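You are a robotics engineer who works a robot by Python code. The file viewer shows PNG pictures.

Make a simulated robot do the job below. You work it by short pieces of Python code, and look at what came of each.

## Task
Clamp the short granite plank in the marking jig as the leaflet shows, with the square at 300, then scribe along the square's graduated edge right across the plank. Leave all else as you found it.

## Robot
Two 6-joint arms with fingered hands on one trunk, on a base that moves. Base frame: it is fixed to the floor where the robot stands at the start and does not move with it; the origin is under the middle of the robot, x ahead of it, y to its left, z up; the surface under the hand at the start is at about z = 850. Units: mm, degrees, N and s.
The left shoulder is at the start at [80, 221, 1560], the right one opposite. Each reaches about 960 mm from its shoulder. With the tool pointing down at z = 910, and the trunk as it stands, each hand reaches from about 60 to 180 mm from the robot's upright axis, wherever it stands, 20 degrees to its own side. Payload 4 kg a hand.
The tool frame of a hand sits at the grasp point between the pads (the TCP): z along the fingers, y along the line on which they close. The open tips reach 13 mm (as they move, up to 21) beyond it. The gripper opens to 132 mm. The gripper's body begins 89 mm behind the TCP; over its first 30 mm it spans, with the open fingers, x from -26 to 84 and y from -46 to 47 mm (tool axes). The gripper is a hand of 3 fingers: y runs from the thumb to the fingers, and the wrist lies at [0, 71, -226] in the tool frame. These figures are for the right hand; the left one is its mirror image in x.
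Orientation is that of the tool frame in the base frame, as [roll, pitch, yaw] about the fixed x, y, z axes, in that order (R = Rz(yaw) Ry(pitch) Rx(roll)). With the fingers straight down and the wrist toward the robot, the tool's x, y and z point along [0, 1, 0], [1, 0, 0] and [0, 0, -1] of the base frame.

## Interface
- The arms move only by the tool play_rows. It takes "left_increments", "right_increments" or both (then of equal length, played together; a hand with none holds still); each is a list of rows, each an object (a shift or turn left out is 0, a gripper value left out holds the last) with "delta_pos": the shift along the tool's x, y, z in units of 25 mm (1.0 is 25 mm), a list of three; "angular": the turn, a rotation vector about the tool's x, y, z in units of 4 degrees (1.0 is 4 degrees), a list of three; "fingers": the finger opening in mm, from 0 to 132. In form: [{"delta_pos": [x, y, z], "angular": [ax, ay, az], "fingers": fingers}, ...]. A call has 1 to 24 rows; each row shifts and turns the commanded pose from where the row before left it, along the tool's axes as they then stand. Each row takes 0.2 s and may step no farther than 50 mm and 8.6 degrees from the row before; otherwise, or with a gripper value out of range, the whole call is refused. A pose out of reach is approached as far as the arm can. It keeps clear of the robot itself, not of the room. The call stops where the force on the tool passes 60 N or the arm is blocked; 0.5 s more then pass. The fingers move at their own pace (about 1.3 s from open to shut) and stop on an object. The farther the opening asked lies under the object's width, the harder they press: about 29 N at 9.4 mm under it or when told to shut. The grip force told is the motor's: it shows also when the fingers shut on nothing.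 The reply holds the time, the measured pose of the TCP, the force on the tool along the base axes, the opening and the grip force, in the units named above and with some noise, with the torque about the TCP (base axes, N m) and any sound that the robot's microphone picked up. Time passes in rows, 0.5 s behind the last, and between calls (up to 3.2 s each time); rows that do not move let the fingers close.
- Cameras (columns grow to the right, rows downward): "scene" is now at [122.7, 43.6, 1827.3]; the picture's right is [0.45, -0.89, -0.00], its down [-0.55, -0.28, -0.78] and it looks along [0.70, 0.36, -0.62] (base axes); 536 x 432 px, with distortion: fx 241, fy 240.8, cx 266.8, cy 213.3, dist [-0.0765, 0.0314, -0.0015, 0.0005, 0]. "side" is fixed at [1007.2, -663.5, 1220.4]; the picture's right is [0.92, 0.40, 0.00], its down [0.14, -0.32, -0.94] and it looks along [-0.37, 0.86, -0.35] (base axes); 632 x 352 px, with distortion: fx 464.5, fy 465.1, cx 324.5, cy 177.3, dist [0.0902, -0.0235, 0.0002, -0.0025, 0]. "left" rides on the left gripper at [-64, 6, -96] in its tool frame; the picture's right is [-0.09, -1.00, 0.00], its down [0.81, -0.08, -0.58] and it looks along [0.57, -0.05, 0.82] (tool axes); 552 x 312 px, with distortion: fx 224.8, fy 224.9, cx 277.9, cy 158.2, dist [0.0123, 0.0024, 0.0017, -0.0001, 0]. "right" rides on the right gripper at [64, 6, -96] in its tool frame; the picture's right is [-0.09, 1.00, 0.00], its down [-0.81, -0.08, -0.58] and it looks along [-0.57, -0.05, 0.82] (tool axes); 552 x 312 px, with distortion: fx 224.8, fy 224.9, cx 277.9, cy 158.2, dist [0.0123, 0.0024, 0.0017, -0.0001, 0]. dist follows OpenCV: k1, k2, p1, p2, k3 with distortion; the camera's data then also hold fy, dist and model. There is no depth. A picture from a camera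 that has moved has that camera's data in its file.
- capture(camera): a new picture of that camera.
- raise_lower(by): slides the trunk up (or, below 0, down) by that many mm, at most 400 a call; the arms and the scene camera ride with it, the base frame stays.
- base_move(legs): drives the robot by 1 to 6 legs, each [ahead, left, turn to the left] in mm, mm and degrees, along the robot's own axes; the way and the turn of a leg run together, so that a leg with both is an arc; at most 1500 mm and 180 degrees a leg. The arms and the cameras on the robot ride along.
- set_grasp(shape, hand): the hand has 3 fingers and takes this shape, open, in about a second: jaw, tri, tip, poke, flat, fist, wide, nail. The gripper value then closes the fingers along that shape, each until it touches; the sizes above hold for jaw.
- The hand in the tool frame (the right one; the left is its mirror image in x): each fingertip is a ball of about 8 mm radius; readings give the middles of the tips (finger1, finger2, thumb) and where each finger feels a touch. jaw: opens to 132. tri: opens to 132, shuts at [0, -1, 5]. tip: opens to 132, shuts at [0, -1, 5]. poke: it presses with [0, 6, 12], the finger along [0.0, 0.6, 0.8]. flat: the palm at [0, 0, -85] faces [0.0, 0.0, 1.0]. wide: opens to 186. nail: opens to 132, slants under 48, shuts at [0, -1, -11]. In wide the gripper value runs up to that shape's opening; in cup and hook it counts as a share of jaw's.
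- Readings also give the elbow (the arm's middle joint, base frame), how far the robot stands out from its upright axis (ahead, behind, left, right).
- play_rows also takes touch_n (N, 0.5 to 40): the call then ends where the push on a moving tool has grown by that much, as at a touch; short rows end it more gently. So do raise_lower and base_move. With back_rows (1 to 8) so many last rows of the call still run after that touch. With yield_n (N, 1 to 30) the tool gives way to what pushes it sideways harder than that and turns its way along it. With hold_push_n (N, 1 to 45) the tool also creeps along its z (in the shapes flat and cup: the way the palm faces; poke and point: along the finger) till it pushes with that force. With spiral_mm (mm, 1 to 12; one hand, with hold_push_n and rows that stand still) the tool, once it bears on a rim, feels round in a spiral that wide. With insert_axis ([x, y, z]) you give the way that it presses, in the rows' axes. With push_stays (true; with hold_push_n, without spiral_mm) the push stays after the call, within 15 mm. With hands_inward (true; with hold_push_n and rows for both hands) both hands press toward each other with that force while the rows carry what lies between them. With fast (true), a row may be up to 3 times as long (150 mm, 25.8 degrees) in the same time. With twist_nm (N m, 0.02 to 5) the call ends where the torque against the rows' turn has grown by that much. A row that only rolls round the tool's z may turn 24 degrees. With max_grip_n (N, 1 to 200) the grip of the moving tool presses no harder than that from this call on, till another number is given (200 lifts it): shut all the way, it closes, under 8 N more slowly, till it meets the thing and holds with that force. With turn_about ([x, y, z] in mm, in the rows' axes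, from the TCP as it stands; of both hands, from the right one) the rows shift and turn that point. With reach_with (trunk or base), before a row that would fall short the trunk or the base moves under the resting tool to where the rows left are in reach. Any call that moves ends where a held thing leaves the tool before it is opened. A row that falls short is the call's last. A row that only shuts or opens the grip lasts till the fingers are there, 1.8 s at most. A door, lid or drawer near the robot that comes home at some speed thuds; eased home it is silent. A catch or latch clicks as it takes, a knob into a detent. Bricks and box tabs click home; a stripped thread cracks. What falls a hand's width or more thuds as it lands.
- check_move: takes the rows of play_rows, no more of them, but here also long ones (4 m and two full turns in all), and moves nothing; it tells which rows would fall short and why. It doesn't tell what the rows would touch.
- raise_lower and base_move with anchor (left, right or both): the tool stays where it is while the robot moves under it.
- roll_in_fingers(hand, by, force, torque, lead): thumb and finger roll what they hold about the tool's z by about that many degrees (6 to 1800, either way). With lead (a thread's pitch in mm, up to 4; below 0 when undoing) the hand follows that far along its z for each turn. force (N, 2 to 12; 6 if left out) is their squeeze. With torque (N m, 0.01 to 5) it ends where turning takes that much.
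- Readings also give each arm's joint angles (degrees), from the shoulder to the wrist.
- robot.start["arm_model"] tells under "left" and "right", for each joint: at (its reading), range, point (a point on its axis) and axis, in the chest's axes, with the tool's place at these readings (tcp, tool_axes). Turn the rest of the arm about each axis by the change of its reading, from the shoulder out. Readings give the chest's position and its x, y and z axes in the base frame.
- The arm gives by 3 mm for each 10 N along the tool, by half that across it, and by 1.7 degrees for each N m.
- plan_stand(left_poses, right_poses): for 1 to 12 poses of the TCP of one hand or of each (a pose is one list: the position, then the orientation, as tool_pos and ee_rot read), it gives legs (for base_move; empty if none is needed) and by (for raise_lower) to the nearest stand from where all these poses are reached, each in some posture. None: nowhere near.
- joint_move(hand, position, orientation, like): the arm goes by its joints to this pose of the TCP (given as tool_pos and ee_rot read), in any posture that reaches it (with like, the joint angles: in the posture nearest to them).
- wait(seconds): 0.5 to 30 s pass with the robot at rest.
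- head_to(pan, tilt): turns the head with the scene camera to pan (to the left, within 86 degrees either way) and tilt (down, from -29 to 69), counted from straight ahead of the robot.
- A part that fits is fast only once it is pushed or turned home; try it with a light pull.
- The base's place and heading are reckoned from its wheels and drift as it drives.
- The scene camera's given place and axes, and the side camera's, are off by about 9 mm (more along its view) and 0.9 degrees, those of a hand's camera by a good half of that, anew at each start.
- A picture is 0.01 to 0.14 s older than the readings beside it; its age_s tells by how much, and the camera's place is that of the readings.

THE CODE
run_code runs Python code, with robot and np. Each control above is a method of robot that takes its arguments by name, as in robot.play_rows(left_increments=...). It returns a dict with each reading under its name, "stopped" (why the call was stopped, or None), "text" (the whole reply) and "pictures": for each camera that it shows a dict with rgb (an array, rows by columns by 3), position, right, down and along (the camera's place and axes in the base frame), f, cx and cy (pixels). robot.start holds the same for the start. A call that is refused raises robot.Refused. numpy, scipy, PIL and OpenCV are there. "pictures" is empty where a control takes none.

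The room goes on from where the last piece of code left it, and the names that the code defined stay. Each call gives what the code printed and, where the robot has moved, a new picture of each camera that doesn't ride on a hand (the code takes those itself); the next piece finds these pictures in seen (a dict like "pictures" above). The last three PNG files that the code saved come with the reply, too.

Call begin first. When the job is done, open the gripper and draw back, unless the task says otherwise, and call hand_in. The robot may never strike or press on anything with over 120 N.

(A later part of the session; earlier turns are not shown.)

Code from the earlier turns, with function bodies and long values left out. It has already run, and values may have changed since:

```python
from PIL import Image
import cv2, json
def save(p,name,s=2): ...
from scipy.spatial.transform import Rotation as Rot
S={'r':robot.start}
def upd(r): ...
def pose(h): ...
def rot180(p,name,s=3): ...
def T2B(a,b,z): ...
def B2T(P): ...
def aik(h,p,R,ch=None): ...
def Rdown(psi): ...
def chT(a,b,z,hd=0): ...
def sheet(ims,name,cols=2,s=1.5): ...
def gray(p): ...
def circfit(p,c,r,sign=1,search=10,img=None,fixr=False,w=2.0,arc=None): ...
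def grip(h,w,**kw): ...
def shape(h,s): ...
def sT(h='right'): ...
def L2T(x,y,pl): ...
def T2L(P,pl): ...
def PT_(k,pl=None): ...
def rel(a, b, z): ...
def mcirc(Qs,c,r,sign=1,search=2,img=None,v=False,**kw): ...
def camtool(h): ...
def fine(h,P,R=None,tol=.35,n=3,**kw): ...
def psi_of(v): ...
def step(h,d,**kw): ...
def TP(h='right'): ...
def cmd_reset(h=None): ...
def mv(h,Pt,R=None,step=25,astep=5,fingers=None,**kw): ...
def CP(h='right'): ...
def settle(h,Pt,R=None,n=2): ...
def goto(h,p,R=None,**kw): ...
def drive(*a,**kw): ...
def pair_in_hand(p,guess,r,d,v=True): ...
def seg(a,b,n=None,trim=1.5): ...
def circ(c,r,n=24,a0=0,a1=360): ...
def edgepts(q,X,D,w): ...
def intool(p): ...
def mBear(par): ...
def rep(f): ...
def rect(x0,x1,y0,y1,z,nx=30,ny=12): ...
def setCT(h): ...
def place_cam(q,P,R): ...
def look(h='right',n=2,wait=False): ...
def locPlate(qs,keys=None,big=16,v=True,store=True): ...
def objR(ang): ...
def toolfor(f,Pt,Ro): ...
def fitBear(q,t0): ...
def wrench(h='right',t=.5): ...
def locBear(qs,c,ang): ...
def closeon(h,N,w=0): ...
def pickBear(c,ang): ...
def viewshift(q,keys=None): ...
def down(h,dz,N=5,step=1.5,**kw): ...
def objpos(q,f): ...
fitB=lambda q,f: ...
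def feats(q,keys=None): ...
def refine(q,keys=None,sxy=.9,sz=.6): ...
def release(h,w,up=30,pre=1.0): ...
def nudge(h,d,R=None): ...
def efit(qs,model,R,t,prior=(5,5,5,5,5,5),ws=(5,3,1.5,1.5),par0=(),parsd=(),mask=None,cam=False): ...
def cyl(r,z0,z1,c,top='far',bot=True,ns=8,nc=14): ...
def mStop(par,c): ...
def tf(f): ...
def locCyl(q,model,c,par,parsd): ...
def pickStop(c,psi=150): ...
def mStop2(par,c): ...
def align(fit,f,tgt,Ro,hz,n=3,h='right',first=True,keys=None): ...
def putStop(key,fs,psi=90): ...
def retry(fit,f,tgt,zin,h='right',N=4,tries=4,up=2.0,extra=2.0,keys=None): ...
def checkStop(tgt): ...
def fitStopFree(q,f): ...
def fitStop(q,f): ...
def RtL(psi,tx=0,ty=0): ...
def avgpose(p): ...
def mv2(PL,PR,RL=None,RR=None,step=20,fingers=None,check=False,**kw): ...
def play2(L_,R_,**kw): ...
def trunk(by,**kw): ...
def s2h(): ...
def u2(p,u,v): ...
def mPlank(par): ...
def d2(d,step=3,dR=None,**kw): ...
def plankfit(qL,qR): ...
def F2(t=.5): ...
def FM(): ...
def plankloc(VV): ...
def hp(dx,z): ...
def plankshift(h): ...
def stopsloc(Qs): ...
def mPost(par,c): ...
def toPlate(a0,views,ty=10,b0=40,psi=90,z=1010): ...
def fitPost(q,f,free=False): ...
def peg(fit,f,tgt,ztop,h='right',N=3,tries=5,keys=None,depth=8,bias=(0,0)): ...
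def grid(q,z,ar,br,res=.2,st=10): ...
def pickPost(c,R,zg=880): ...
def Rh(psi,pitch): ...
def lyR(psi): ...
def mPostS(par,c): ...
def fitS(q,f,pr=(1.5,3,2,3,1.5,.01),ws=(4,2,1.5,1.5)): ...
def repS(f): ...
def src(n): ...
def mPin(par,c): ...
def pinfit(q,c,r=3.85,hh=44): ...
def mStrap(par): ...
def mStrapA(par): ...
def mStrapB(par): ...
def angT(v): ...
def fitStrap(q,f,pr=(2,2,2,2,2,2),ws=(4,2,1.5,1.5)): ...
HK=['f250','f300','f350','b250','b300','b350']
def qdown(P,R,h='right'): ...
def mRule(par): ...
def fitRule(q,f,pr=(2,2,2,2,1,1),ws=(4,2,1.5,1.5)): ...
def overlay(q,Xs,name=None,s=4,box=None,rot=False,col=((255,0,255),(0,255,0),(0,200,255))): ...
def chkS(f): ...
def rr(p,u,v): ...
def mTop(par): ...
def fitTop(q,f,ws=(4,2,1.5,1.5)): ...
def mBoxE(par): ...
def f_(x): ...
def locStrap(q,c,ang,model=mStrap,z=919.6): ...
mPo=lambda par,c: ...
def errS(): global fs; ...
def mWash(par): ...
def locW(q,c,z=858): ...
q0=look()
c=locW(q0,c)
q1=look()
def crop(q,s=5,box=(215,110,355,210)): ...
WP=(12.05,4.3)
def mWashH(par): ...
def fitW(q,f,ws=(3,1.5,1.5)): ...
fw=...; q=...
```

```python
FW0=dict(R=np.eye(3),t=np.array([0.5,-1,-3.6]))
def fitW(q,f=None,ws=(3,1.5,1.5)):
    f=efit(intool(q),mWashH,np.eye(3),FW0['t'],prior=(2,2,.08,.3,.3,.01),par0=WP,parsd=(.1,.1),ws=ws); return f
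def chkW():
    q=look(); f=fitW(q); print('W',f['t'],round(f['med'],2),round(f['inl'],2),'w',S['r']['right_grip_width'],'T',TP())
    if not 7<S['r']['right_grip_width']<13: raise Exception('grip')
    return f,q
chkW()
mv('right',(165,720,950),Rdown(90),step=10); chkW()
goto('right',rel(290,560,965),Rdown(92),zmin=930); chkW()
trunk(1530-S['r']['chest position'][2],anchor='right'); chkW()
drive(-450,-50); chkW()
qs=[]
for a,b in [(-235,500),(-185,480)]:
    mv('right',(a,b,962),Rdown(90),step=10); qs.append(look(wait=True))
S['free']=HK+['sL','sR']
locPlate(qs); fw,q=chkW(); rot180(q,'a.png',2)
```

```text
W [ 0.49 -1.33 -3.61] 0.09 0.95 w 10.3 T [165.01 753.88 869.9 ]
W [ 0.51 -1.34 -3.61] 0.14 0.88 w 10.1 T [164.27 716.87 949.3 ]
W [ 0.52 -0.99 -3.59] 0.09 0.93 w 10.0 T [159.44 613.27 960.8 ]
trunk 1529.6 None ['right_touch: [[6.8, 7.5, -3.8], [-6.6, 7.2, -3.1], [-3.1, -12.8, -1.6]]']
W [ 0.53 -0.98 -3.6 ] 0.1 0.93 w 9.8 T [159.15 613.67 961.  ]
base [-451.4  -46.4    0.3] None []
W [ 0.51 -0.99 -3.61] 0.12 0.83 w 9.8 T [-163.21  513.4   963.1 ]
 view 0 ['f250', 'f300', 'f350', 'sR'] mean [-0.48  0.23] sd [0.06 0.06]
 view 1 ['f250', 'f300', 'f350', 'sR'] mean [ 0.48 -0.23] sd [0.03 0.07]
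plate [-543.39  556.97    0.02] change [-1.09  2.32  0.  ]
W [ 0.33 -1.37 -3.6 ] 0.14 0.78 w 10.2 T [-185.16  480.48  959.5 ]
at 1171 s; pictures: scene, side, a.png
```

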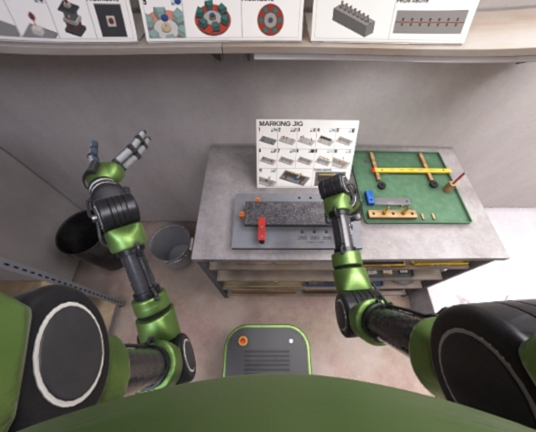

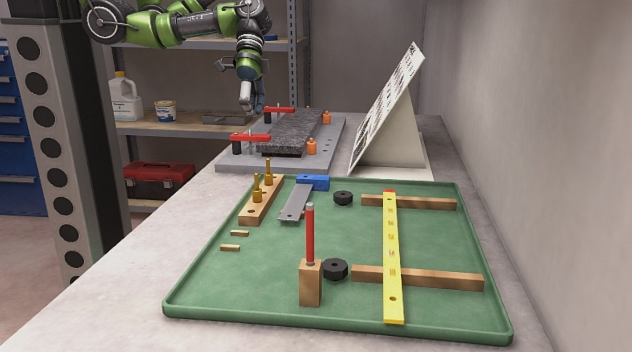

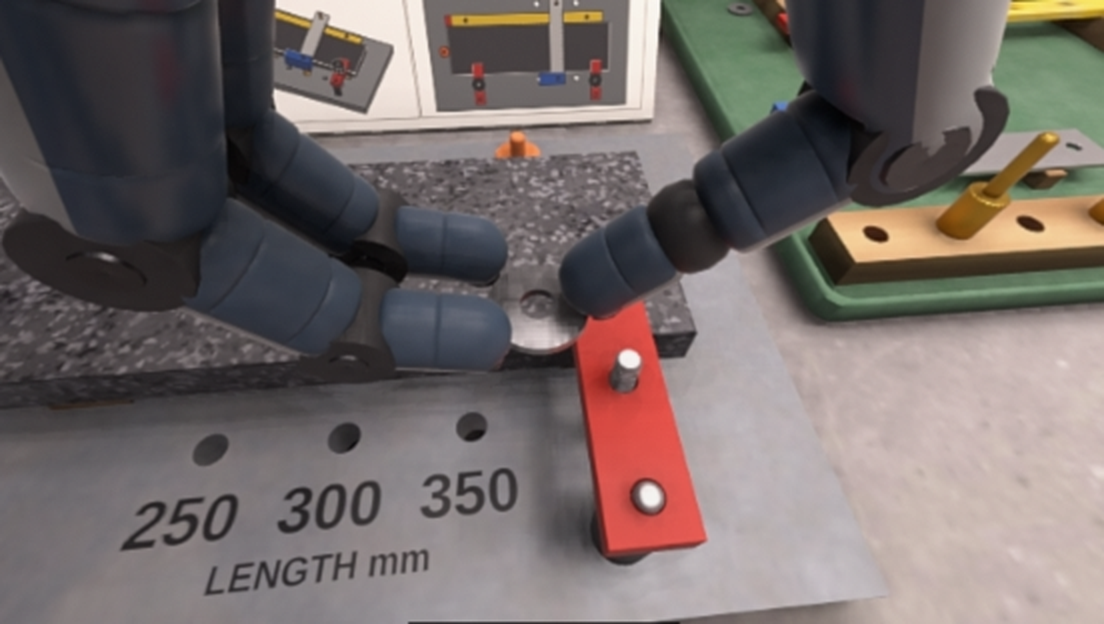

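```python
def errW(tg,keys=None):
    q=look(); q,ks=refine(q,keys or HK); f=fitW(q); e=objpos(q,f)-tg; print('err',e,ks,f['t'],round(f['inl'],2),'F',B2T(S['r']['right_force']),'w',S['r']['right_grip_width']); return e,q,f
# stud as seen from the two views
for qq in qs:
    q_,ks=refine(qq,HK); print(T2L(circfit(q_,PT_('sR'),2.9,sign=-1,search=2,w=1.3)[0],S['pl']))
tg=PT_((385,-78,936))
fw=fitW(q); Pt=B2T(T2B(*tg)-Rdown(90)@fw['t']); mv('right',Pt+[0,0,24],step=8); e,q,f=errW(tg)
print(T2L(circfit(q,PT_('sR'),2.9,sign=-1,search=2,w=1.3)[0],S['pl'])); qa=q
nudge('right',(-e[0],-e[1],-e[2]+4))
for i in range(4):
    e,q,f=errW(tg)
    if np.linalg.norm(e[:2])<.5: break
    nudge('right',(-e[0]*.7,-e[1]*.7,(3-e[2])*.7))
sheet([crop(qa),crop(q)],'a.png',2,1)
```

```text
[385.05 -77.91]
[384.98 -77.82]
err [ 1.36  0.05 23.34] ['f250', 'f300', 'f350'] [ 0.39 -1.53 -3.61] 0.96 F [ 0.66  0.12 -0.5 ] w 10.2
[384.92 -78.14]
err [-2.62 -1.82  5.52] ['f250', 'f300', 'f350'] [ 0.43 -1.26 -3.6 ] 0.89 F [-1.07 -1.14  0.7 ] w 10.1
err [-0.36 -0.06  4.4 ] ['f250', 'f300', 'f350'] [ 0.43 -1.3  -3.6 ] 0.89 F [-0.1   0.03 -0.2 ] w 10.1
at 1174 s; pictures: scene, side, a.png
```

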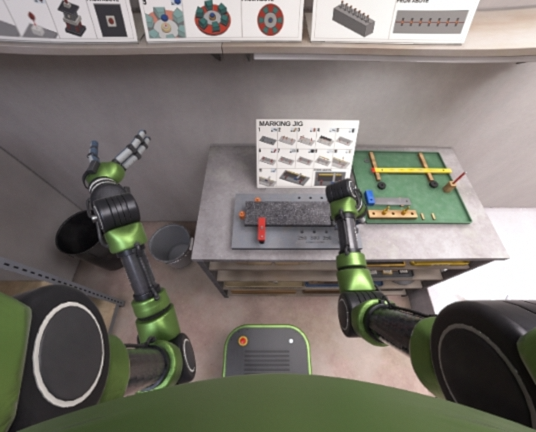

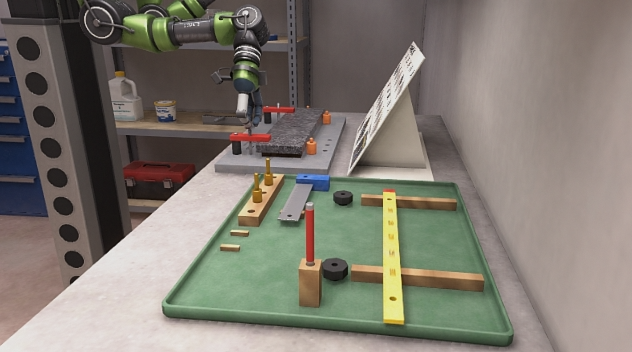

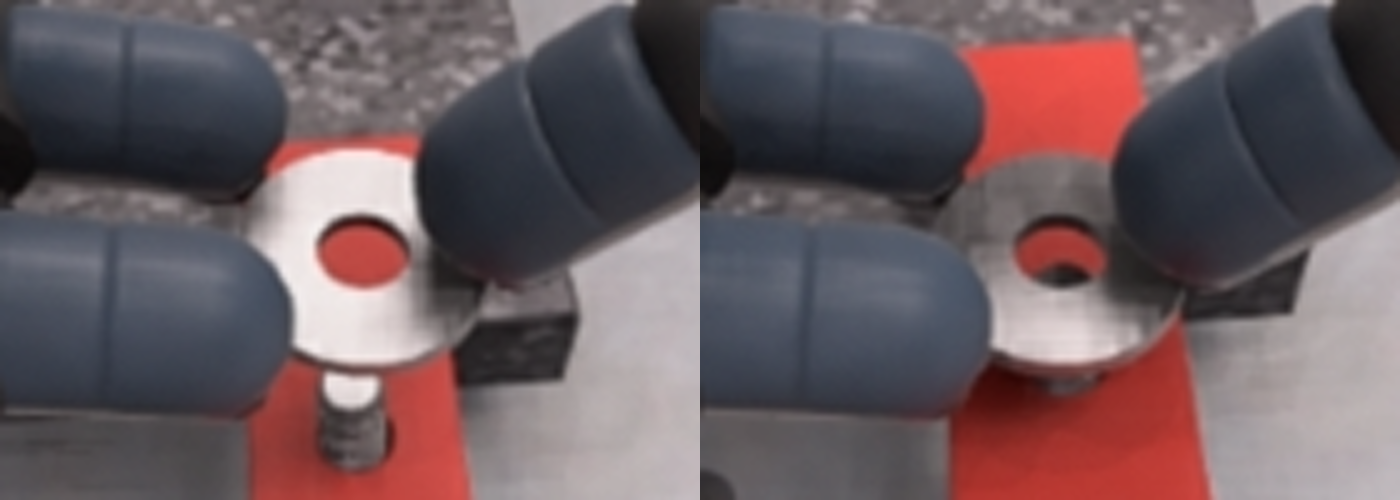

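```python
ims=[]
for dz in (3.5,3,4):
    r=down('right',dz,N=1.8,step=.5); e,q,f=errW(tg); ims.append(crop(q)); print(r['stopped'])
    if r['stopped']: break
sheet(ims,'a.png',2,1)
```

```text
err [ 0.03  0.25 -0.11] ['f250', 'f300', 'f350'] [ 0.47 -1.25 -3.6 ] 0.91 F [-0.58  0.17  0.2 ] w 10.5
None
err [-0.35  0.66 -3.95] ['f250', 'f300', 'f350'] [ 1.16 -0.93 -3.63] 0.93 F [ 1.34 -0.4   0.  ] w 10.0
stopped in row 6 (right hand): the force on the tool changed by as much as was asked; the commanded pose now lies on the row's line, as far along as the tool got
at 1178 s; pictures: scene, side, a.png
```

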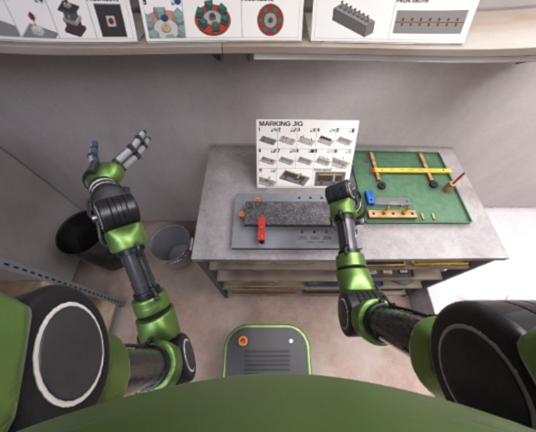

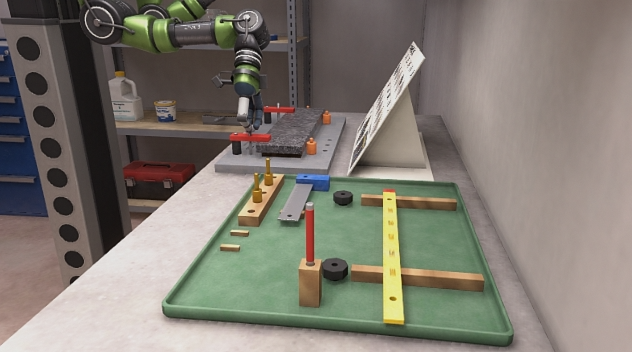

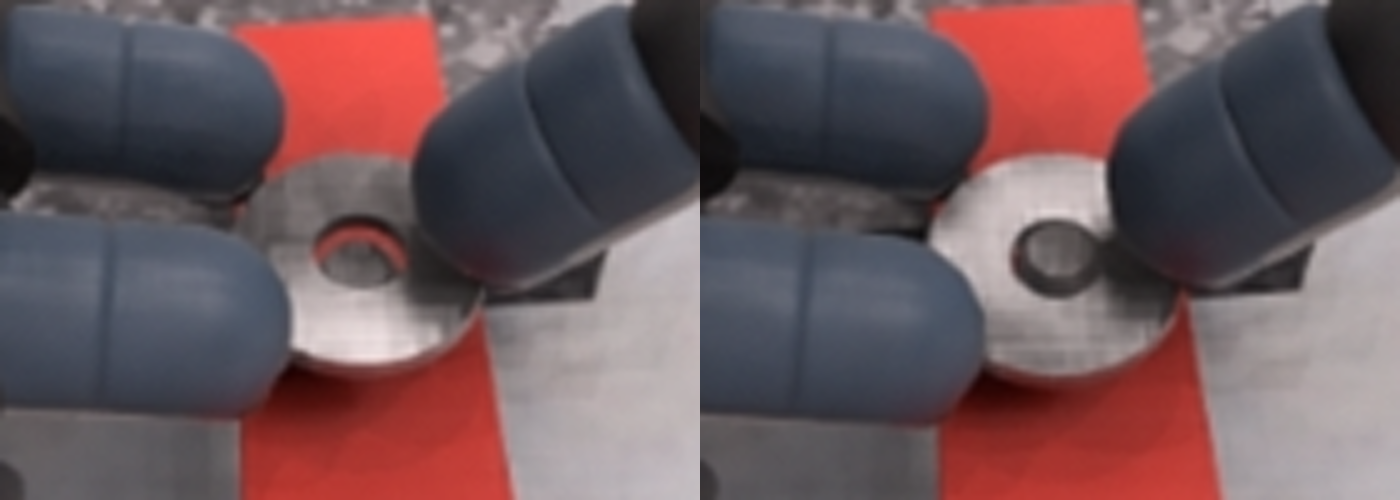

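```python
nudge('right',(.6,-.4,0)); e,q,f=errW(tg); ims=[crop(q)]
for dz in (3,3):
    r=down('right',dz,N=2,step=.5); e,q,f=errW(tg); ims.append(crop(q)); print(r['stopped'],r.get('right_touch'))
    if r['stopped']: break
sheet(ims,'a.png',2,1)
```

```text
err [-0.34  0.64 -3.95] ['f250', 'f300', 'f350'] [ 1.15 -0.98 -3.63] 0.98 F [ 0.71 -0.42 -0.1 ] w 10.0
err [ 0.38  0.69 -7.61] ['f250', 'f300', 'f350'] [ 1.16 -0.88 -3.61] 0.87 F [ 0.15 -1.61  0.4 ] w 9.5
None [[7.0, 9.0, -1.6], [-6.7, 5.8, -2.5], [-3.1, -12.0, -2.5]]
err [ 0.33  1.13 -9.96] ['f250', 'f300', 'f350'] [ 0.63 -1.49 -3.6 ] 0.72 F [ 0.09 -1.8   0.5 ] w 9.6
None [[7.4, 7.9, -3.0], [-6.4, 6.6, -3.7], [0.6, -12.2, -1.6]]
at 1181 s; pictures: scene, side, a.png
```

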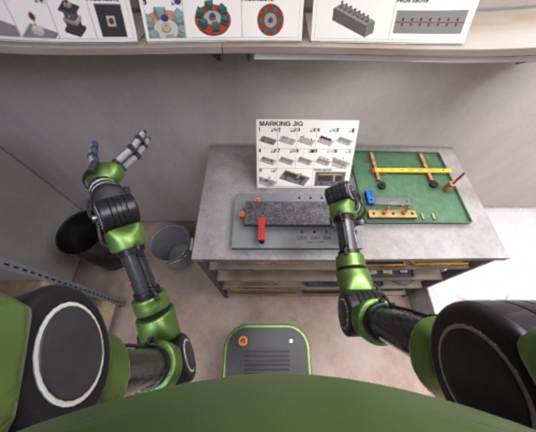

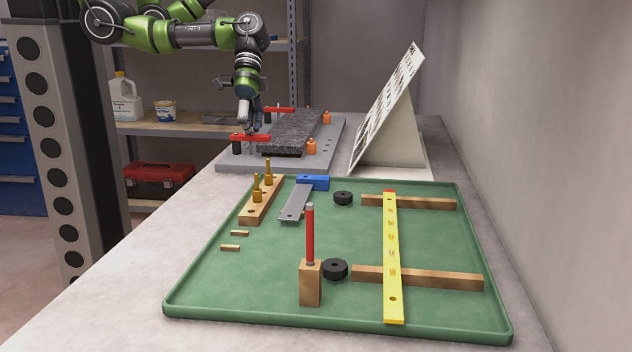

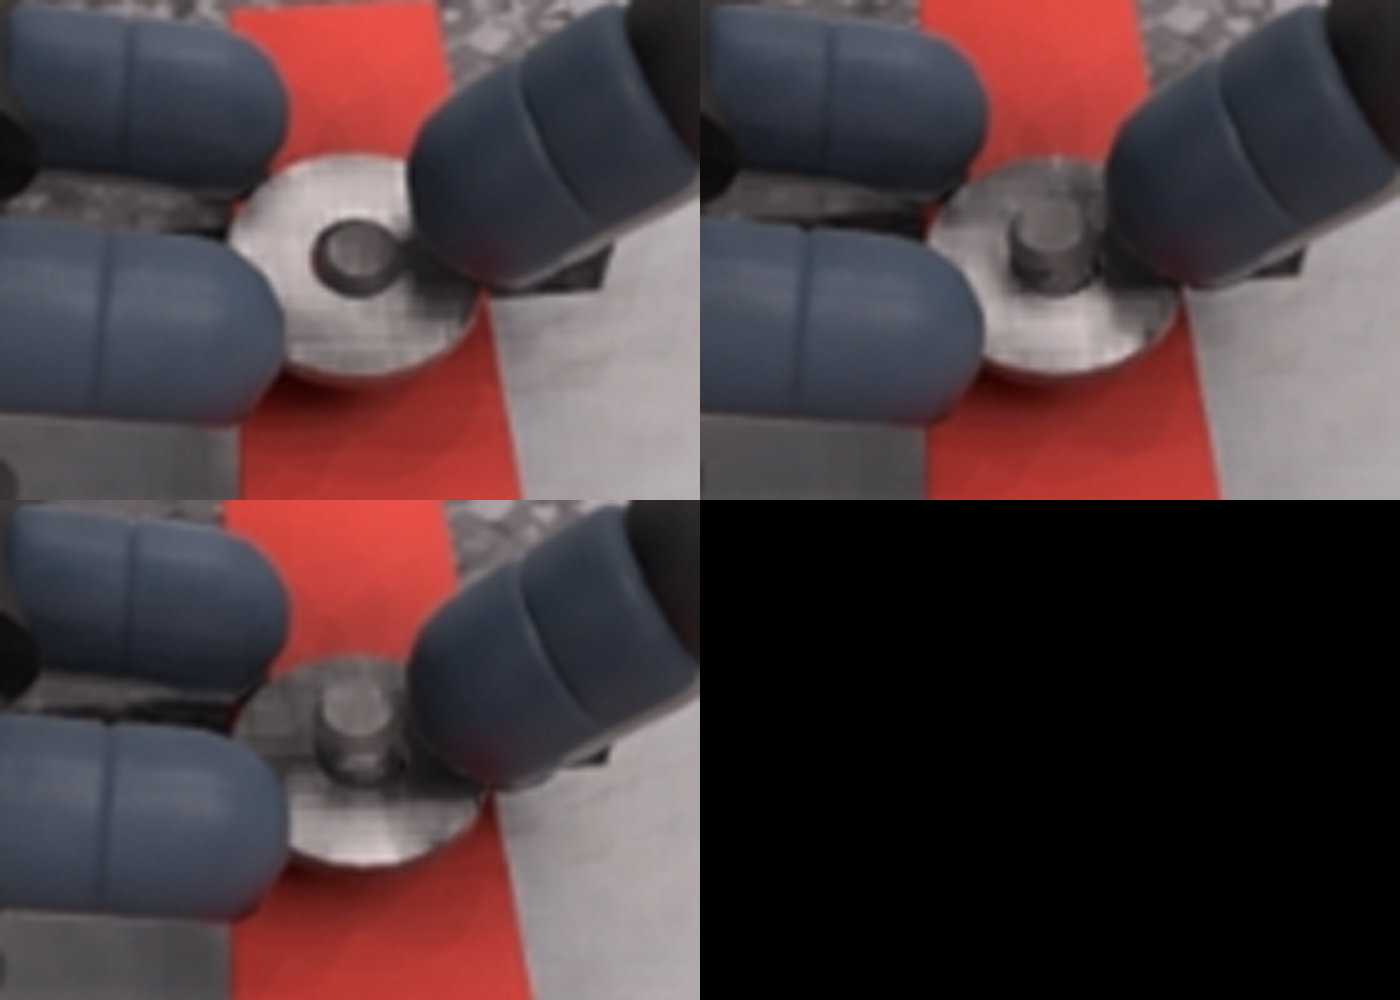

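```python
nudge('right',(0,-.7,-2)); grip('right',20); grip('right',34); down('right',-35,N=0,step=8); q=look(wait=True); print(sT())
q,ks=refine(q,HK); c=locW(q,PT_('sR'),921.5)
rot180(q,'a.png',2)
```

```text
right T[-159.58  479.88  956.1 ] psi 90.2 tilt [-0.   0.3] F[0.29 0.07 0.03] M[0.01 0.01 0.01] w 33.4 gf 0.0 stop None []
washer [-157.9   479.43  921.55] [12.16  4.41] 0.11 0.93
at 1186 s; pictures: scene, side, a.png
```

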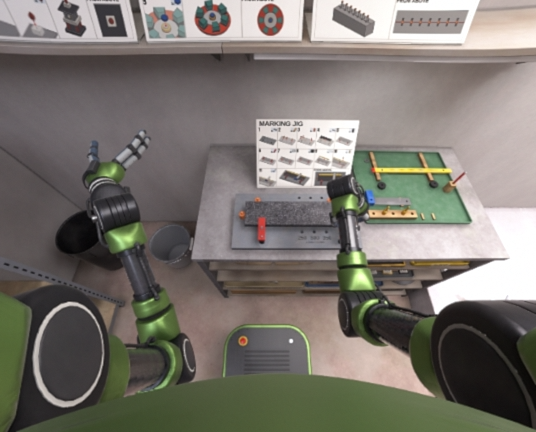

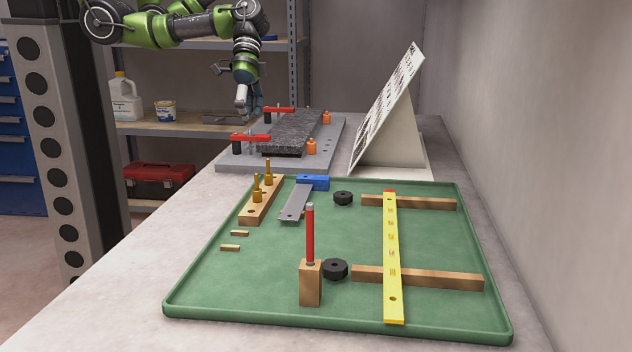

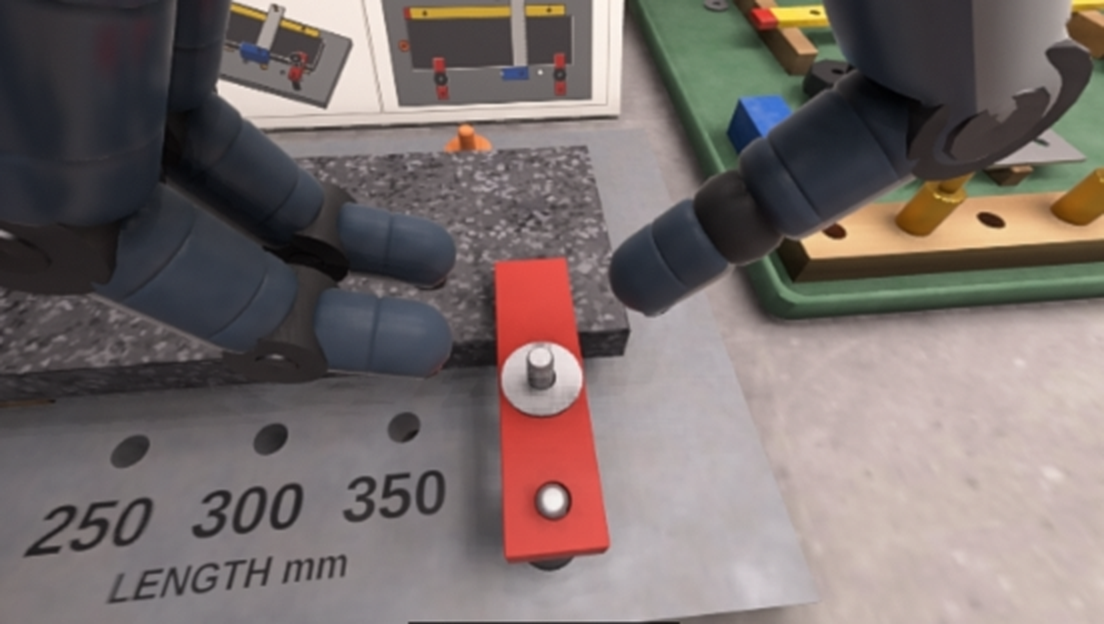

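```python
goto('right',rel(300,530,1030),Rdown(100),zmin=930)
r=shape('right','poke'); print(r['right_fingertips'],r['right_grip_width']); q=look(); rot180(q,'a.png',2)
def Rp(psi,lean):  # lean>0: fingers point away from the tool's +y side (wrist drawn toward +y)
    return Rdown(psi)@Rot.from_euler('x',lean,degrees=True).as_matrix()
print(B2T(Rp(165,20)[:,2]),B2T(Rp(165,20)@[0,.6,.8]))
for a0 in (-170,-120,-60):
  for cz in (1380,1330,1280):
    out=[]
    for P,R in [((57,885,870),Rp(160,20)),((57,885,870),Rp(160,0)),((22,862,855),Rdown(165)),((22,862,930),Rdown(165))]:
        o=[(q_,m) for q_,m in aik('right',T2B(*P),R,chT(a0,52,cz)) if q_[5]<0]
        out.append((np.round(o[0][0])[3:].tolist(),round(o[0][1])) if o else None)
    print(a0,cz,out)
```

```text
[[11.9, 12.5, -21.5], [-11.5, 11.9, -21.0], [-0.1, 26.2, -11.4]] 0.2
[ 0.09  0.33 -0.94] [-0.08 -0.28 -0.96]
-170 1380 [([37.0, -42.0, -32.0, -130.0], 23), None, None, ([36.0, -15.0, -53.0, -156.0], 16)]
-170 1330 [([50.0, -33.0, -40.0, -141.0], 31), None, ([28.0, -17.0, -47.0, -154.0], 14), ([45.0, -14.0, -61.0, -158.0], 14)]
-170 1280 [([58.0, -29.0, -47.0, -147.0], 25), ([24.0, -18.0, -51.0, -152.0], 10), ([41.0, -14.0, -57.0, -157.0], 15), ([51.0, -13.0, -68.0, -160.0], 12)]
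-120 1380 [([34.0, -48.0, -34.0, -122.0], 20), None, None, ([31.0, -19.0, -52.0, -150.0], 17)]
-120 1330 [([47.0, -39.0, -42.0, -134.0], 33), None, ([20.0, -21.0, -44.0, -146.0], 6), ([42.0, -17.0, -61.0, -153.0], 19)]
-120 1280 [([56.0, -34.0, -48.0, -141.0], 31), ([18.0, -21.0, -50.0, -146.0], 4), ([37.0, -18.0, -57.0, -152.0], 20), ([48.0, -16.0, -68.0, -156.0], 16)]
-60 1380 [([21.0, -59.0, -34.0, -107.0], 7), None, None, None]
-60 1330 [([41.0, -45.0, -43.0, -125.0], 27), None, None, ([34.0, -21.0, -59.0, -146.0], 20)]
-60 1280 [([51.0, -39.0, -50.0, -134.0], 37), None, ([28.0, -22.0, -54.0, -144.0], 14), ([42.0, -19.0, -66.0, -150.0], 22)]
at 1188 s; pictures: scene, side, a.png
```

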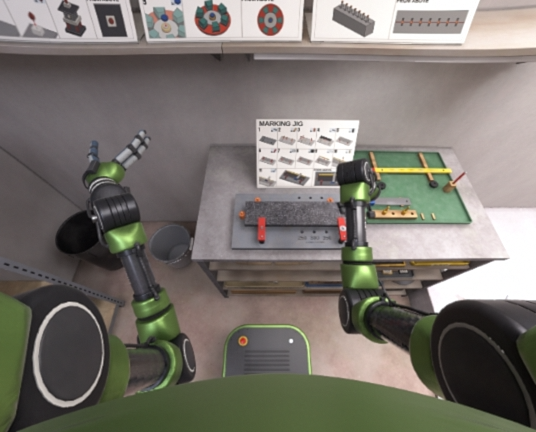

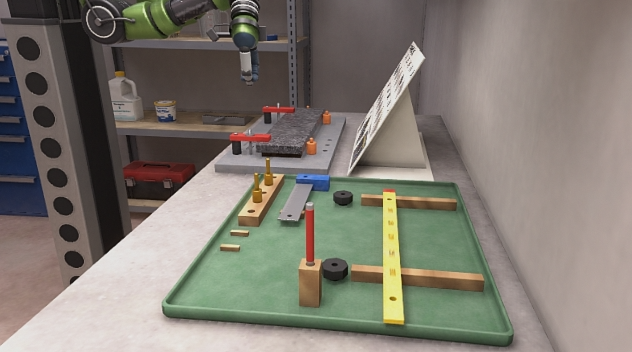

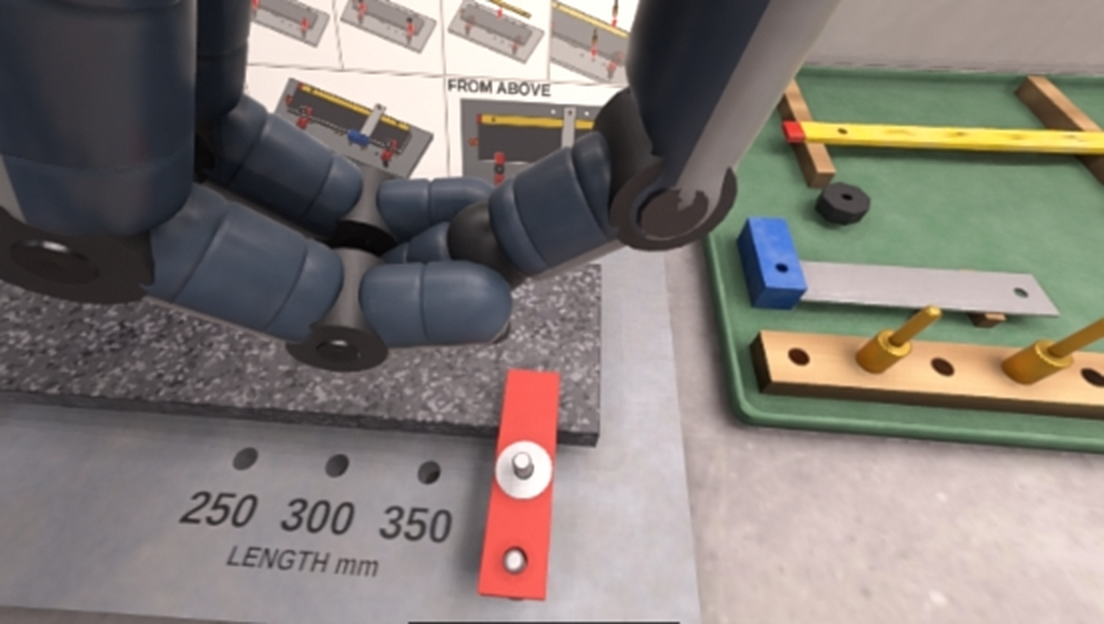

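```python
r=upd(robot.wait(seconds=1)); print(r['right_fingertips'],r['right_grip_width'],r['right_grip_force'],r['right_shape'])
r=grip('right',132,max_grip_n=20); r=upd(robot.wait(seconds=1)); print(r['right_fingertips'],r['right_grip_width'],r['right_grip_force'])
q=look(); rot180(q,'a.png',2)
```

```text
[[11.8, 13.1, -22.0], [-11.9, 12.7, -22.9], [0.6, 27.1, -13.6]] 0.2 0.0 poke
[[11.8, 13.1, -22.0], [-11.9, 12.7, -22.9], [0.6, 27.1, -13.6]] 0.2 0.1
at 1190 s; pictures: scene, side, a.png
```

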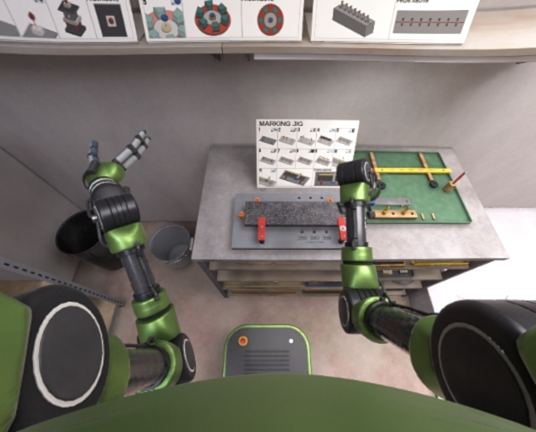

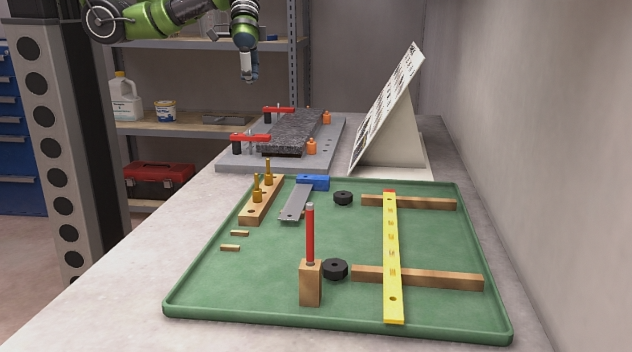

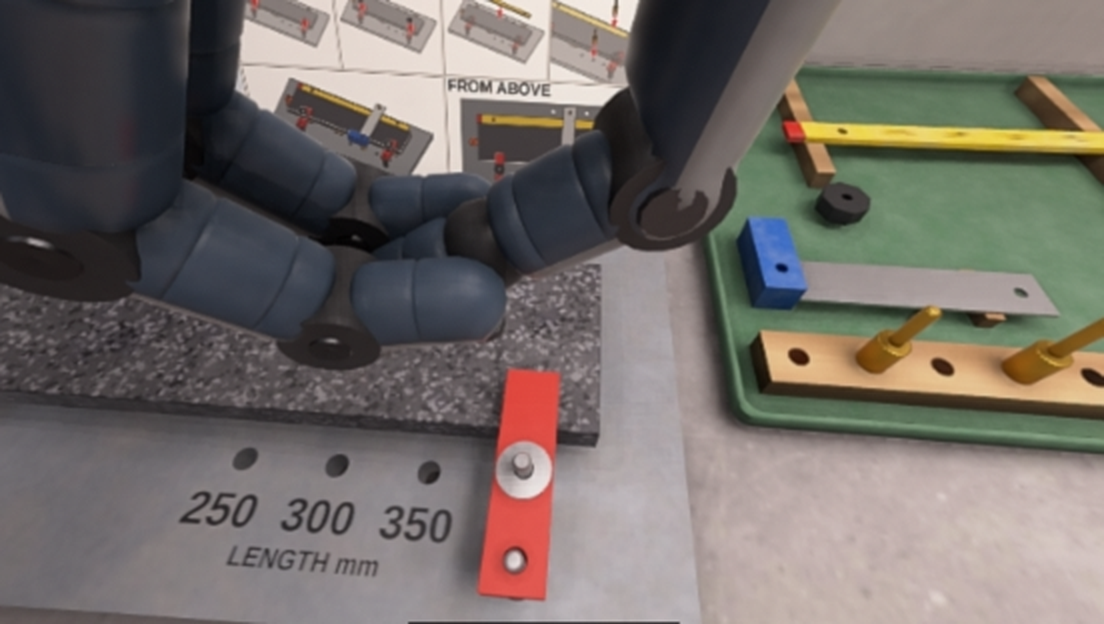

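```python
r=shape('right','jaw'); r=upd(robot.wait(seconds=1)); print(r['right_fingertips'],r['right_grip_width'],r['right_grip_force'])
r=shape('right','poke'); r=upd(robot.wait(seconds=1)); print(r['right_fingertips'],r['right_grip_width'],r['right_grip_force'])
q=look(); rot180(q,'a.png',2)
```

```text
[[11.6, 74.0, 4.7], [-11.6, 73.0, 5.3], [-0.3, -75.3, 4.2]] 132.0 0.0
[[11.8, 13.6, -22.3], [-11.5, 14.2, -21.9], [0.9, 26.6, -13.2]] 0.1 0.1
at 1195 s; pictures: scene, side, a.png
```

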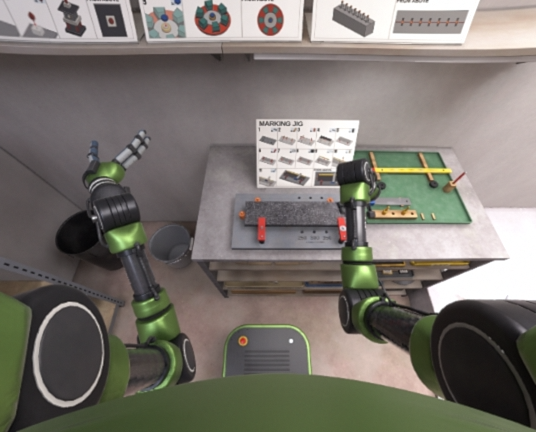

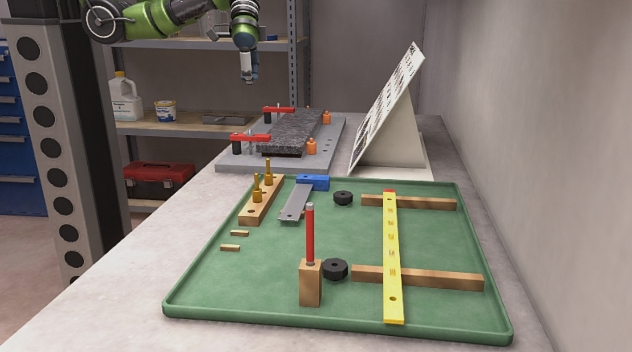

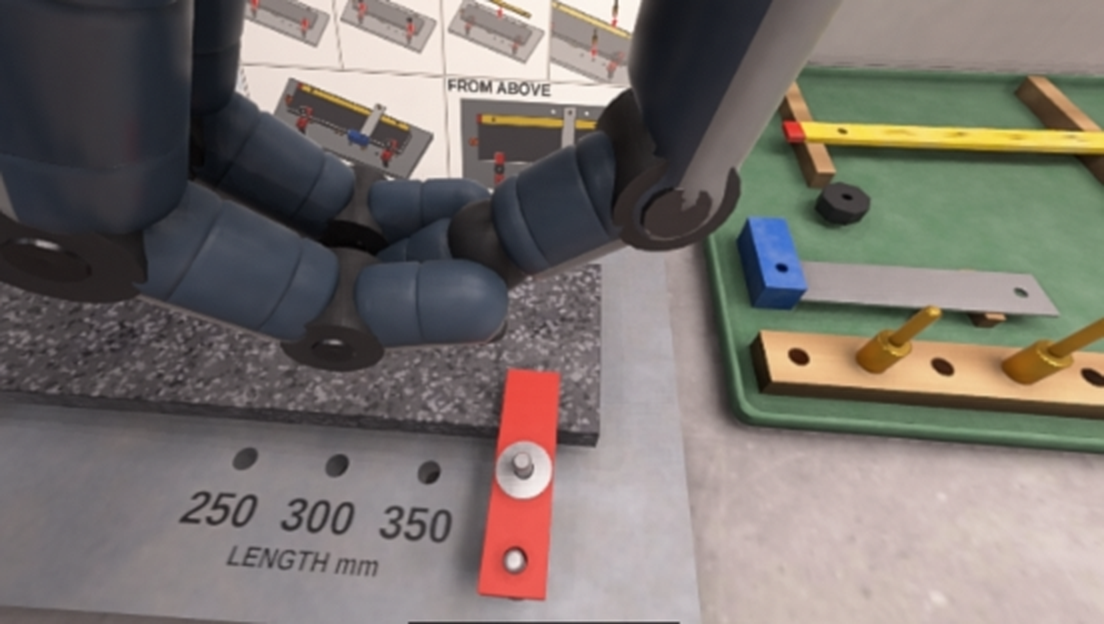

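```python
r=shape('right','jaw')
print(B2T(Rp(168,-14)@[0,-75,4]),B2T(Rp(168,-14)@[0,74,5]))
Rth=Rp(168,-14); off=B2T(Rth@[0,-75,4])
for a0 in (-190,-150,-110):
  for cz in (1330,1280):
    out=[]
    for P,R in [(np.array((57,885,867))-off,Rth),(np.array((22,862,867))-off,Rth),(np.array((57,885,907))-off,Rth),((22,862,855),Rdown(165)),((22,862,930),Rdown(165))]:
        o=[(q_,m) for q_,m in aik('right',T2B(*P),R,chT(a0,52,cz)) if q_[5]<0]
        out.append((np.round(o[0][0])[3:].tolist(),round(o[0][1])) if o else None)
    print(a0,cz,out)
```

```text
[ 14.93  70.24 -22.03] [-15.18 -71.42  13.05]
-190 1330 [([36.0, -5.0, -66.0, -168.0], 4), ([49.0, -7.0, -73.0, -165.0], 7), ([43.0, -5.0, -73.0, -168.0], 4), ([29.0, -15.0, -47.0, -156.0], 15), ([46.0, -13.0, -61.0, -160.0], 12)]
-190 1280 [([44.0, -5.0, -75.0, -168.0], 4), ([55.0, -6.0, -80.0, -166.0], 6), ([49.0, -5.0, -80.0, -169.0], 3), ([42.0, -13.0, -57.0, -159.0], 13), ([51.0, -12.0, -68.0, -162.0], 10)]
-150 1330 [([35.0, -7.0, -67.0, -164.0], 8), ([48.0, -8.0, -73.0, -161.0], 11), ([43.0, -7.0, -73.0, -165.0], 7), ([26.0, -18.0, -46.0, -151.0], 12), ([44.0, -15.0, -61.0, -156.0], 16)]
-150 1280 [([44.0, -7.0, -75.0, -165.0], 7), ([54.0, -8.0, -80.0, -163.0], 9), ([48.0, -6.0, -80.0, -166.0], 6), ([40.0, -16.0, -57.0, -155.0], 17), ([50.0, -14.0, -68.0, -158.0], 14)]
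-110 1330 [([33.0, -9.0, -66.0, -160.0], 12), ([45.0, -10.0, -72.0, -158.0], 14), ([41.0, -8.0, -73.0, -161.0], 11), ([15.0, -23.0, -42.0, -144.0], 1), ([41.0, -18.0, -61.0, -152.0], 20)]
-110 1280 [([42.0, -8.0, -74.0, -161.0], 11), ([52.0, -9.0, -79.0, -159.0], 13), ([47.0, -8.0, -80.0, -162.0], 10), ([36.0, -18.0, -56.0, -151.0], 21), ([47.0, -17.0, -68.0, -155.0], 17)]
at 1196 s; pictures: scene, side
```

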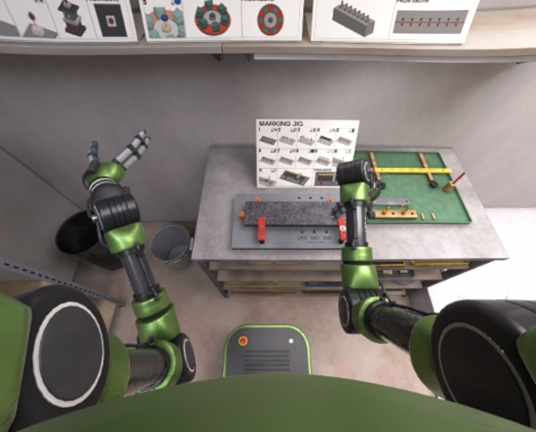

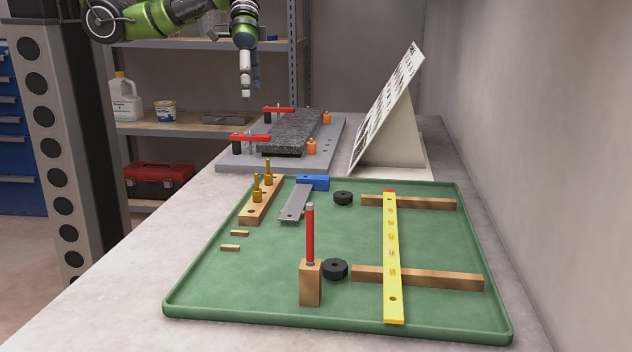

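```python
drive(-120,52)
goto('right',T2B(130,700,1010),Rdown(150),zmin=970)
trunk(1290-S['r']['chest position'][2],anchor='right'); print(sT(),B2T(pose('left')[0]))
goto('right',T2B(80,810,950),Rp(168,-8),zmin=905); q=look(n=3,wait=True); print(sT(),S['r']['right_joint angles'])
save(q,'a.png'); Image.fromarray(grid(q,858,(-90,130),(760,960),.25)).save('b.png')
```

```text
base [-108.7   55.1    0. ] None []
trunk 1290.4 None []
right T[ 132.85  701.66 1011.6 ] psi 150.0 tilt [-0.19 -0.12] F[-0.46  0.55 -0.7 ] M[ 0.01 -0.   -0.02] w 131.1 gf 0.0 stop None [] [-506.87  638.35 1074.2 ]
right T[ 83.45 807.76 949.1 ] psi 167.9 tilt [-1.87 -7.76] F[ 0.06 -0.01  0.05] M[0. 0. 0.] w 131.1 gf 0.0 stop None [] [-3.1, 48.2, 0.0, 67.6, -8.0, -84.6, -166.0]
at 1207 s; pictures: scene, side, a.png, b.png
```

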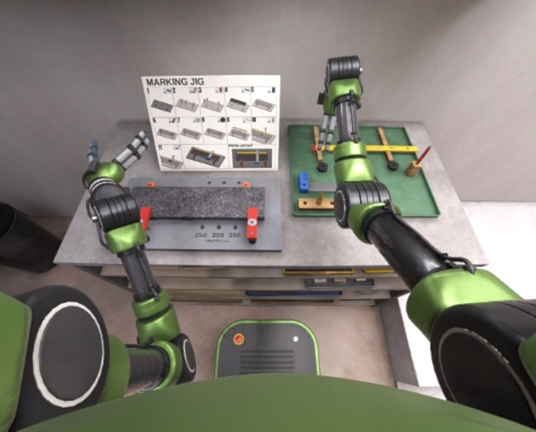

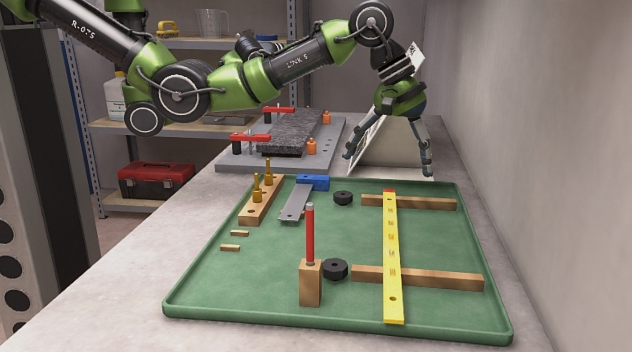

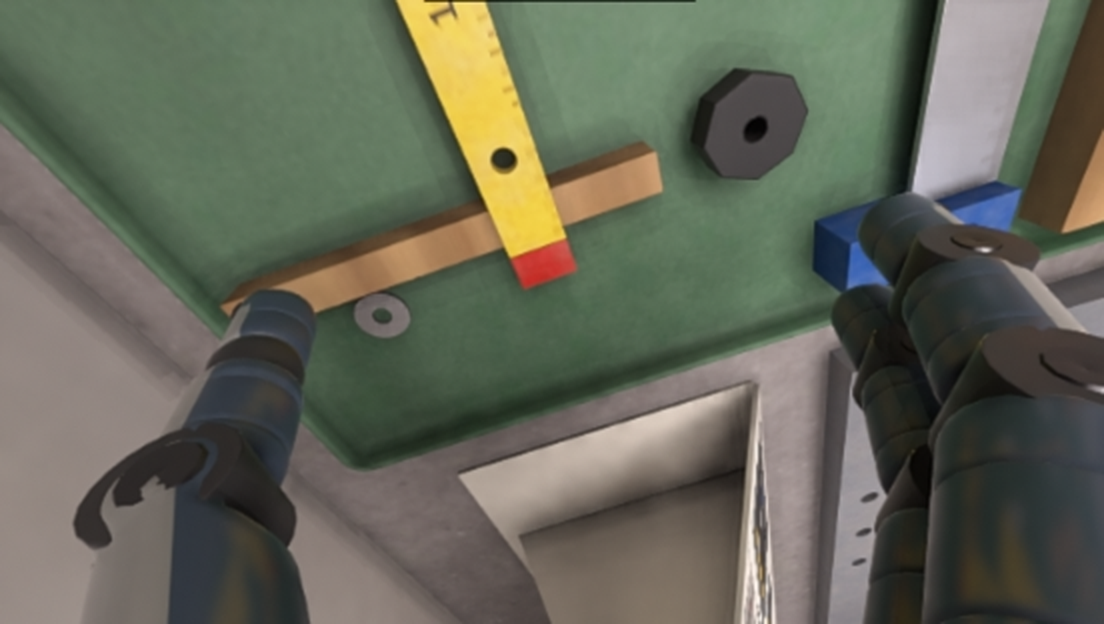

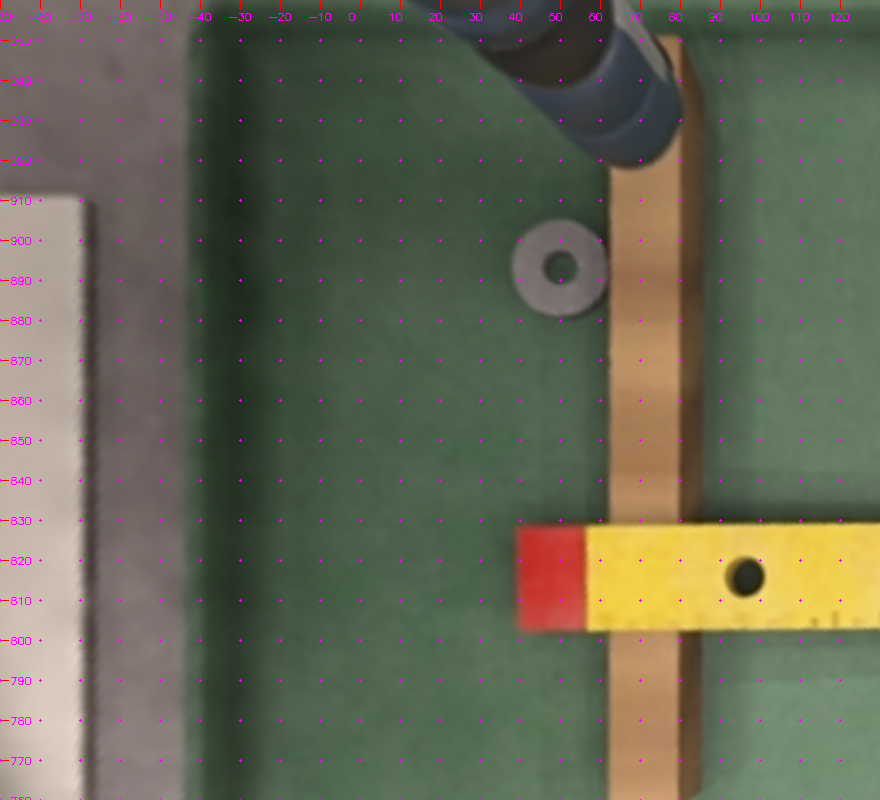

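```python
c=locW(q,(50,893))
tip=np.array(S['r']['right_fingertips'][2]); tip=np.array([0,-75,4.]); off=B2T(Rth@tip)
P=np.array([c[0]-1,c[1],868])-off
mv('right',P+[0,0,35],Rth,step=10,touch_n=3); q=look(wait=True); c=locW(q,c); print(B2T(q['tp']+q['tR']@tip),sT()); save(q,'a.png')
P=np.array([c[0]-1,c[1],868])-off
mv('right',P+[0,0,8],step=4,touch_n=2.5); print(B2T(pose('right')[0]+pose('right')[1]@tip))
r=down('right',12,N=2,step=.8); print(B2T(pose('right')[0]+pose('right')[1]@tip),sT())
q=look(); save(q,'b.png')
```

```text
washer [ 49.97 893.16 857.99] [12.02  4.27] 0.01 0.93
washer [ 49.74 893.41 858.01] [12.07  4.33] 0.02 1.0
[ 44.66 895.57 901.69] right T[ 30.21 825.2  923.9 ] psi 168.1 tilt [ -2.36 -13.67] F[-0.28  0.21 -0.11] M[0.03 0.02 0.  ] w 131.1 gf 0.1 stop None []
[ 47.45 894.64 875.18]
[ 46.11 895.54 867.13] right T[ 31.26 825.2  888.9 ] psi 168.1 tilt [ -2.41 -13.46] F[ 0.   -1.04  1.7 ] M[ 0.12 -0.03 -0.02] w 131.5 gf 0.2 stop stopped in row 14 (right hand): the force on the tool changed by as much as was asked; the commanded pose now lies on the row's line, as far along as the tool got ['right_touch: [-, -, [-0.3, -77.2, 11.7]]', "stopped in row 14 (right hand): the force on the tool changed by as much as was asked; the commanded pose now lies on the row's line, as far along as the tool got"]
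at 1215 s; pictures: scene, side, a.png, b.png
```

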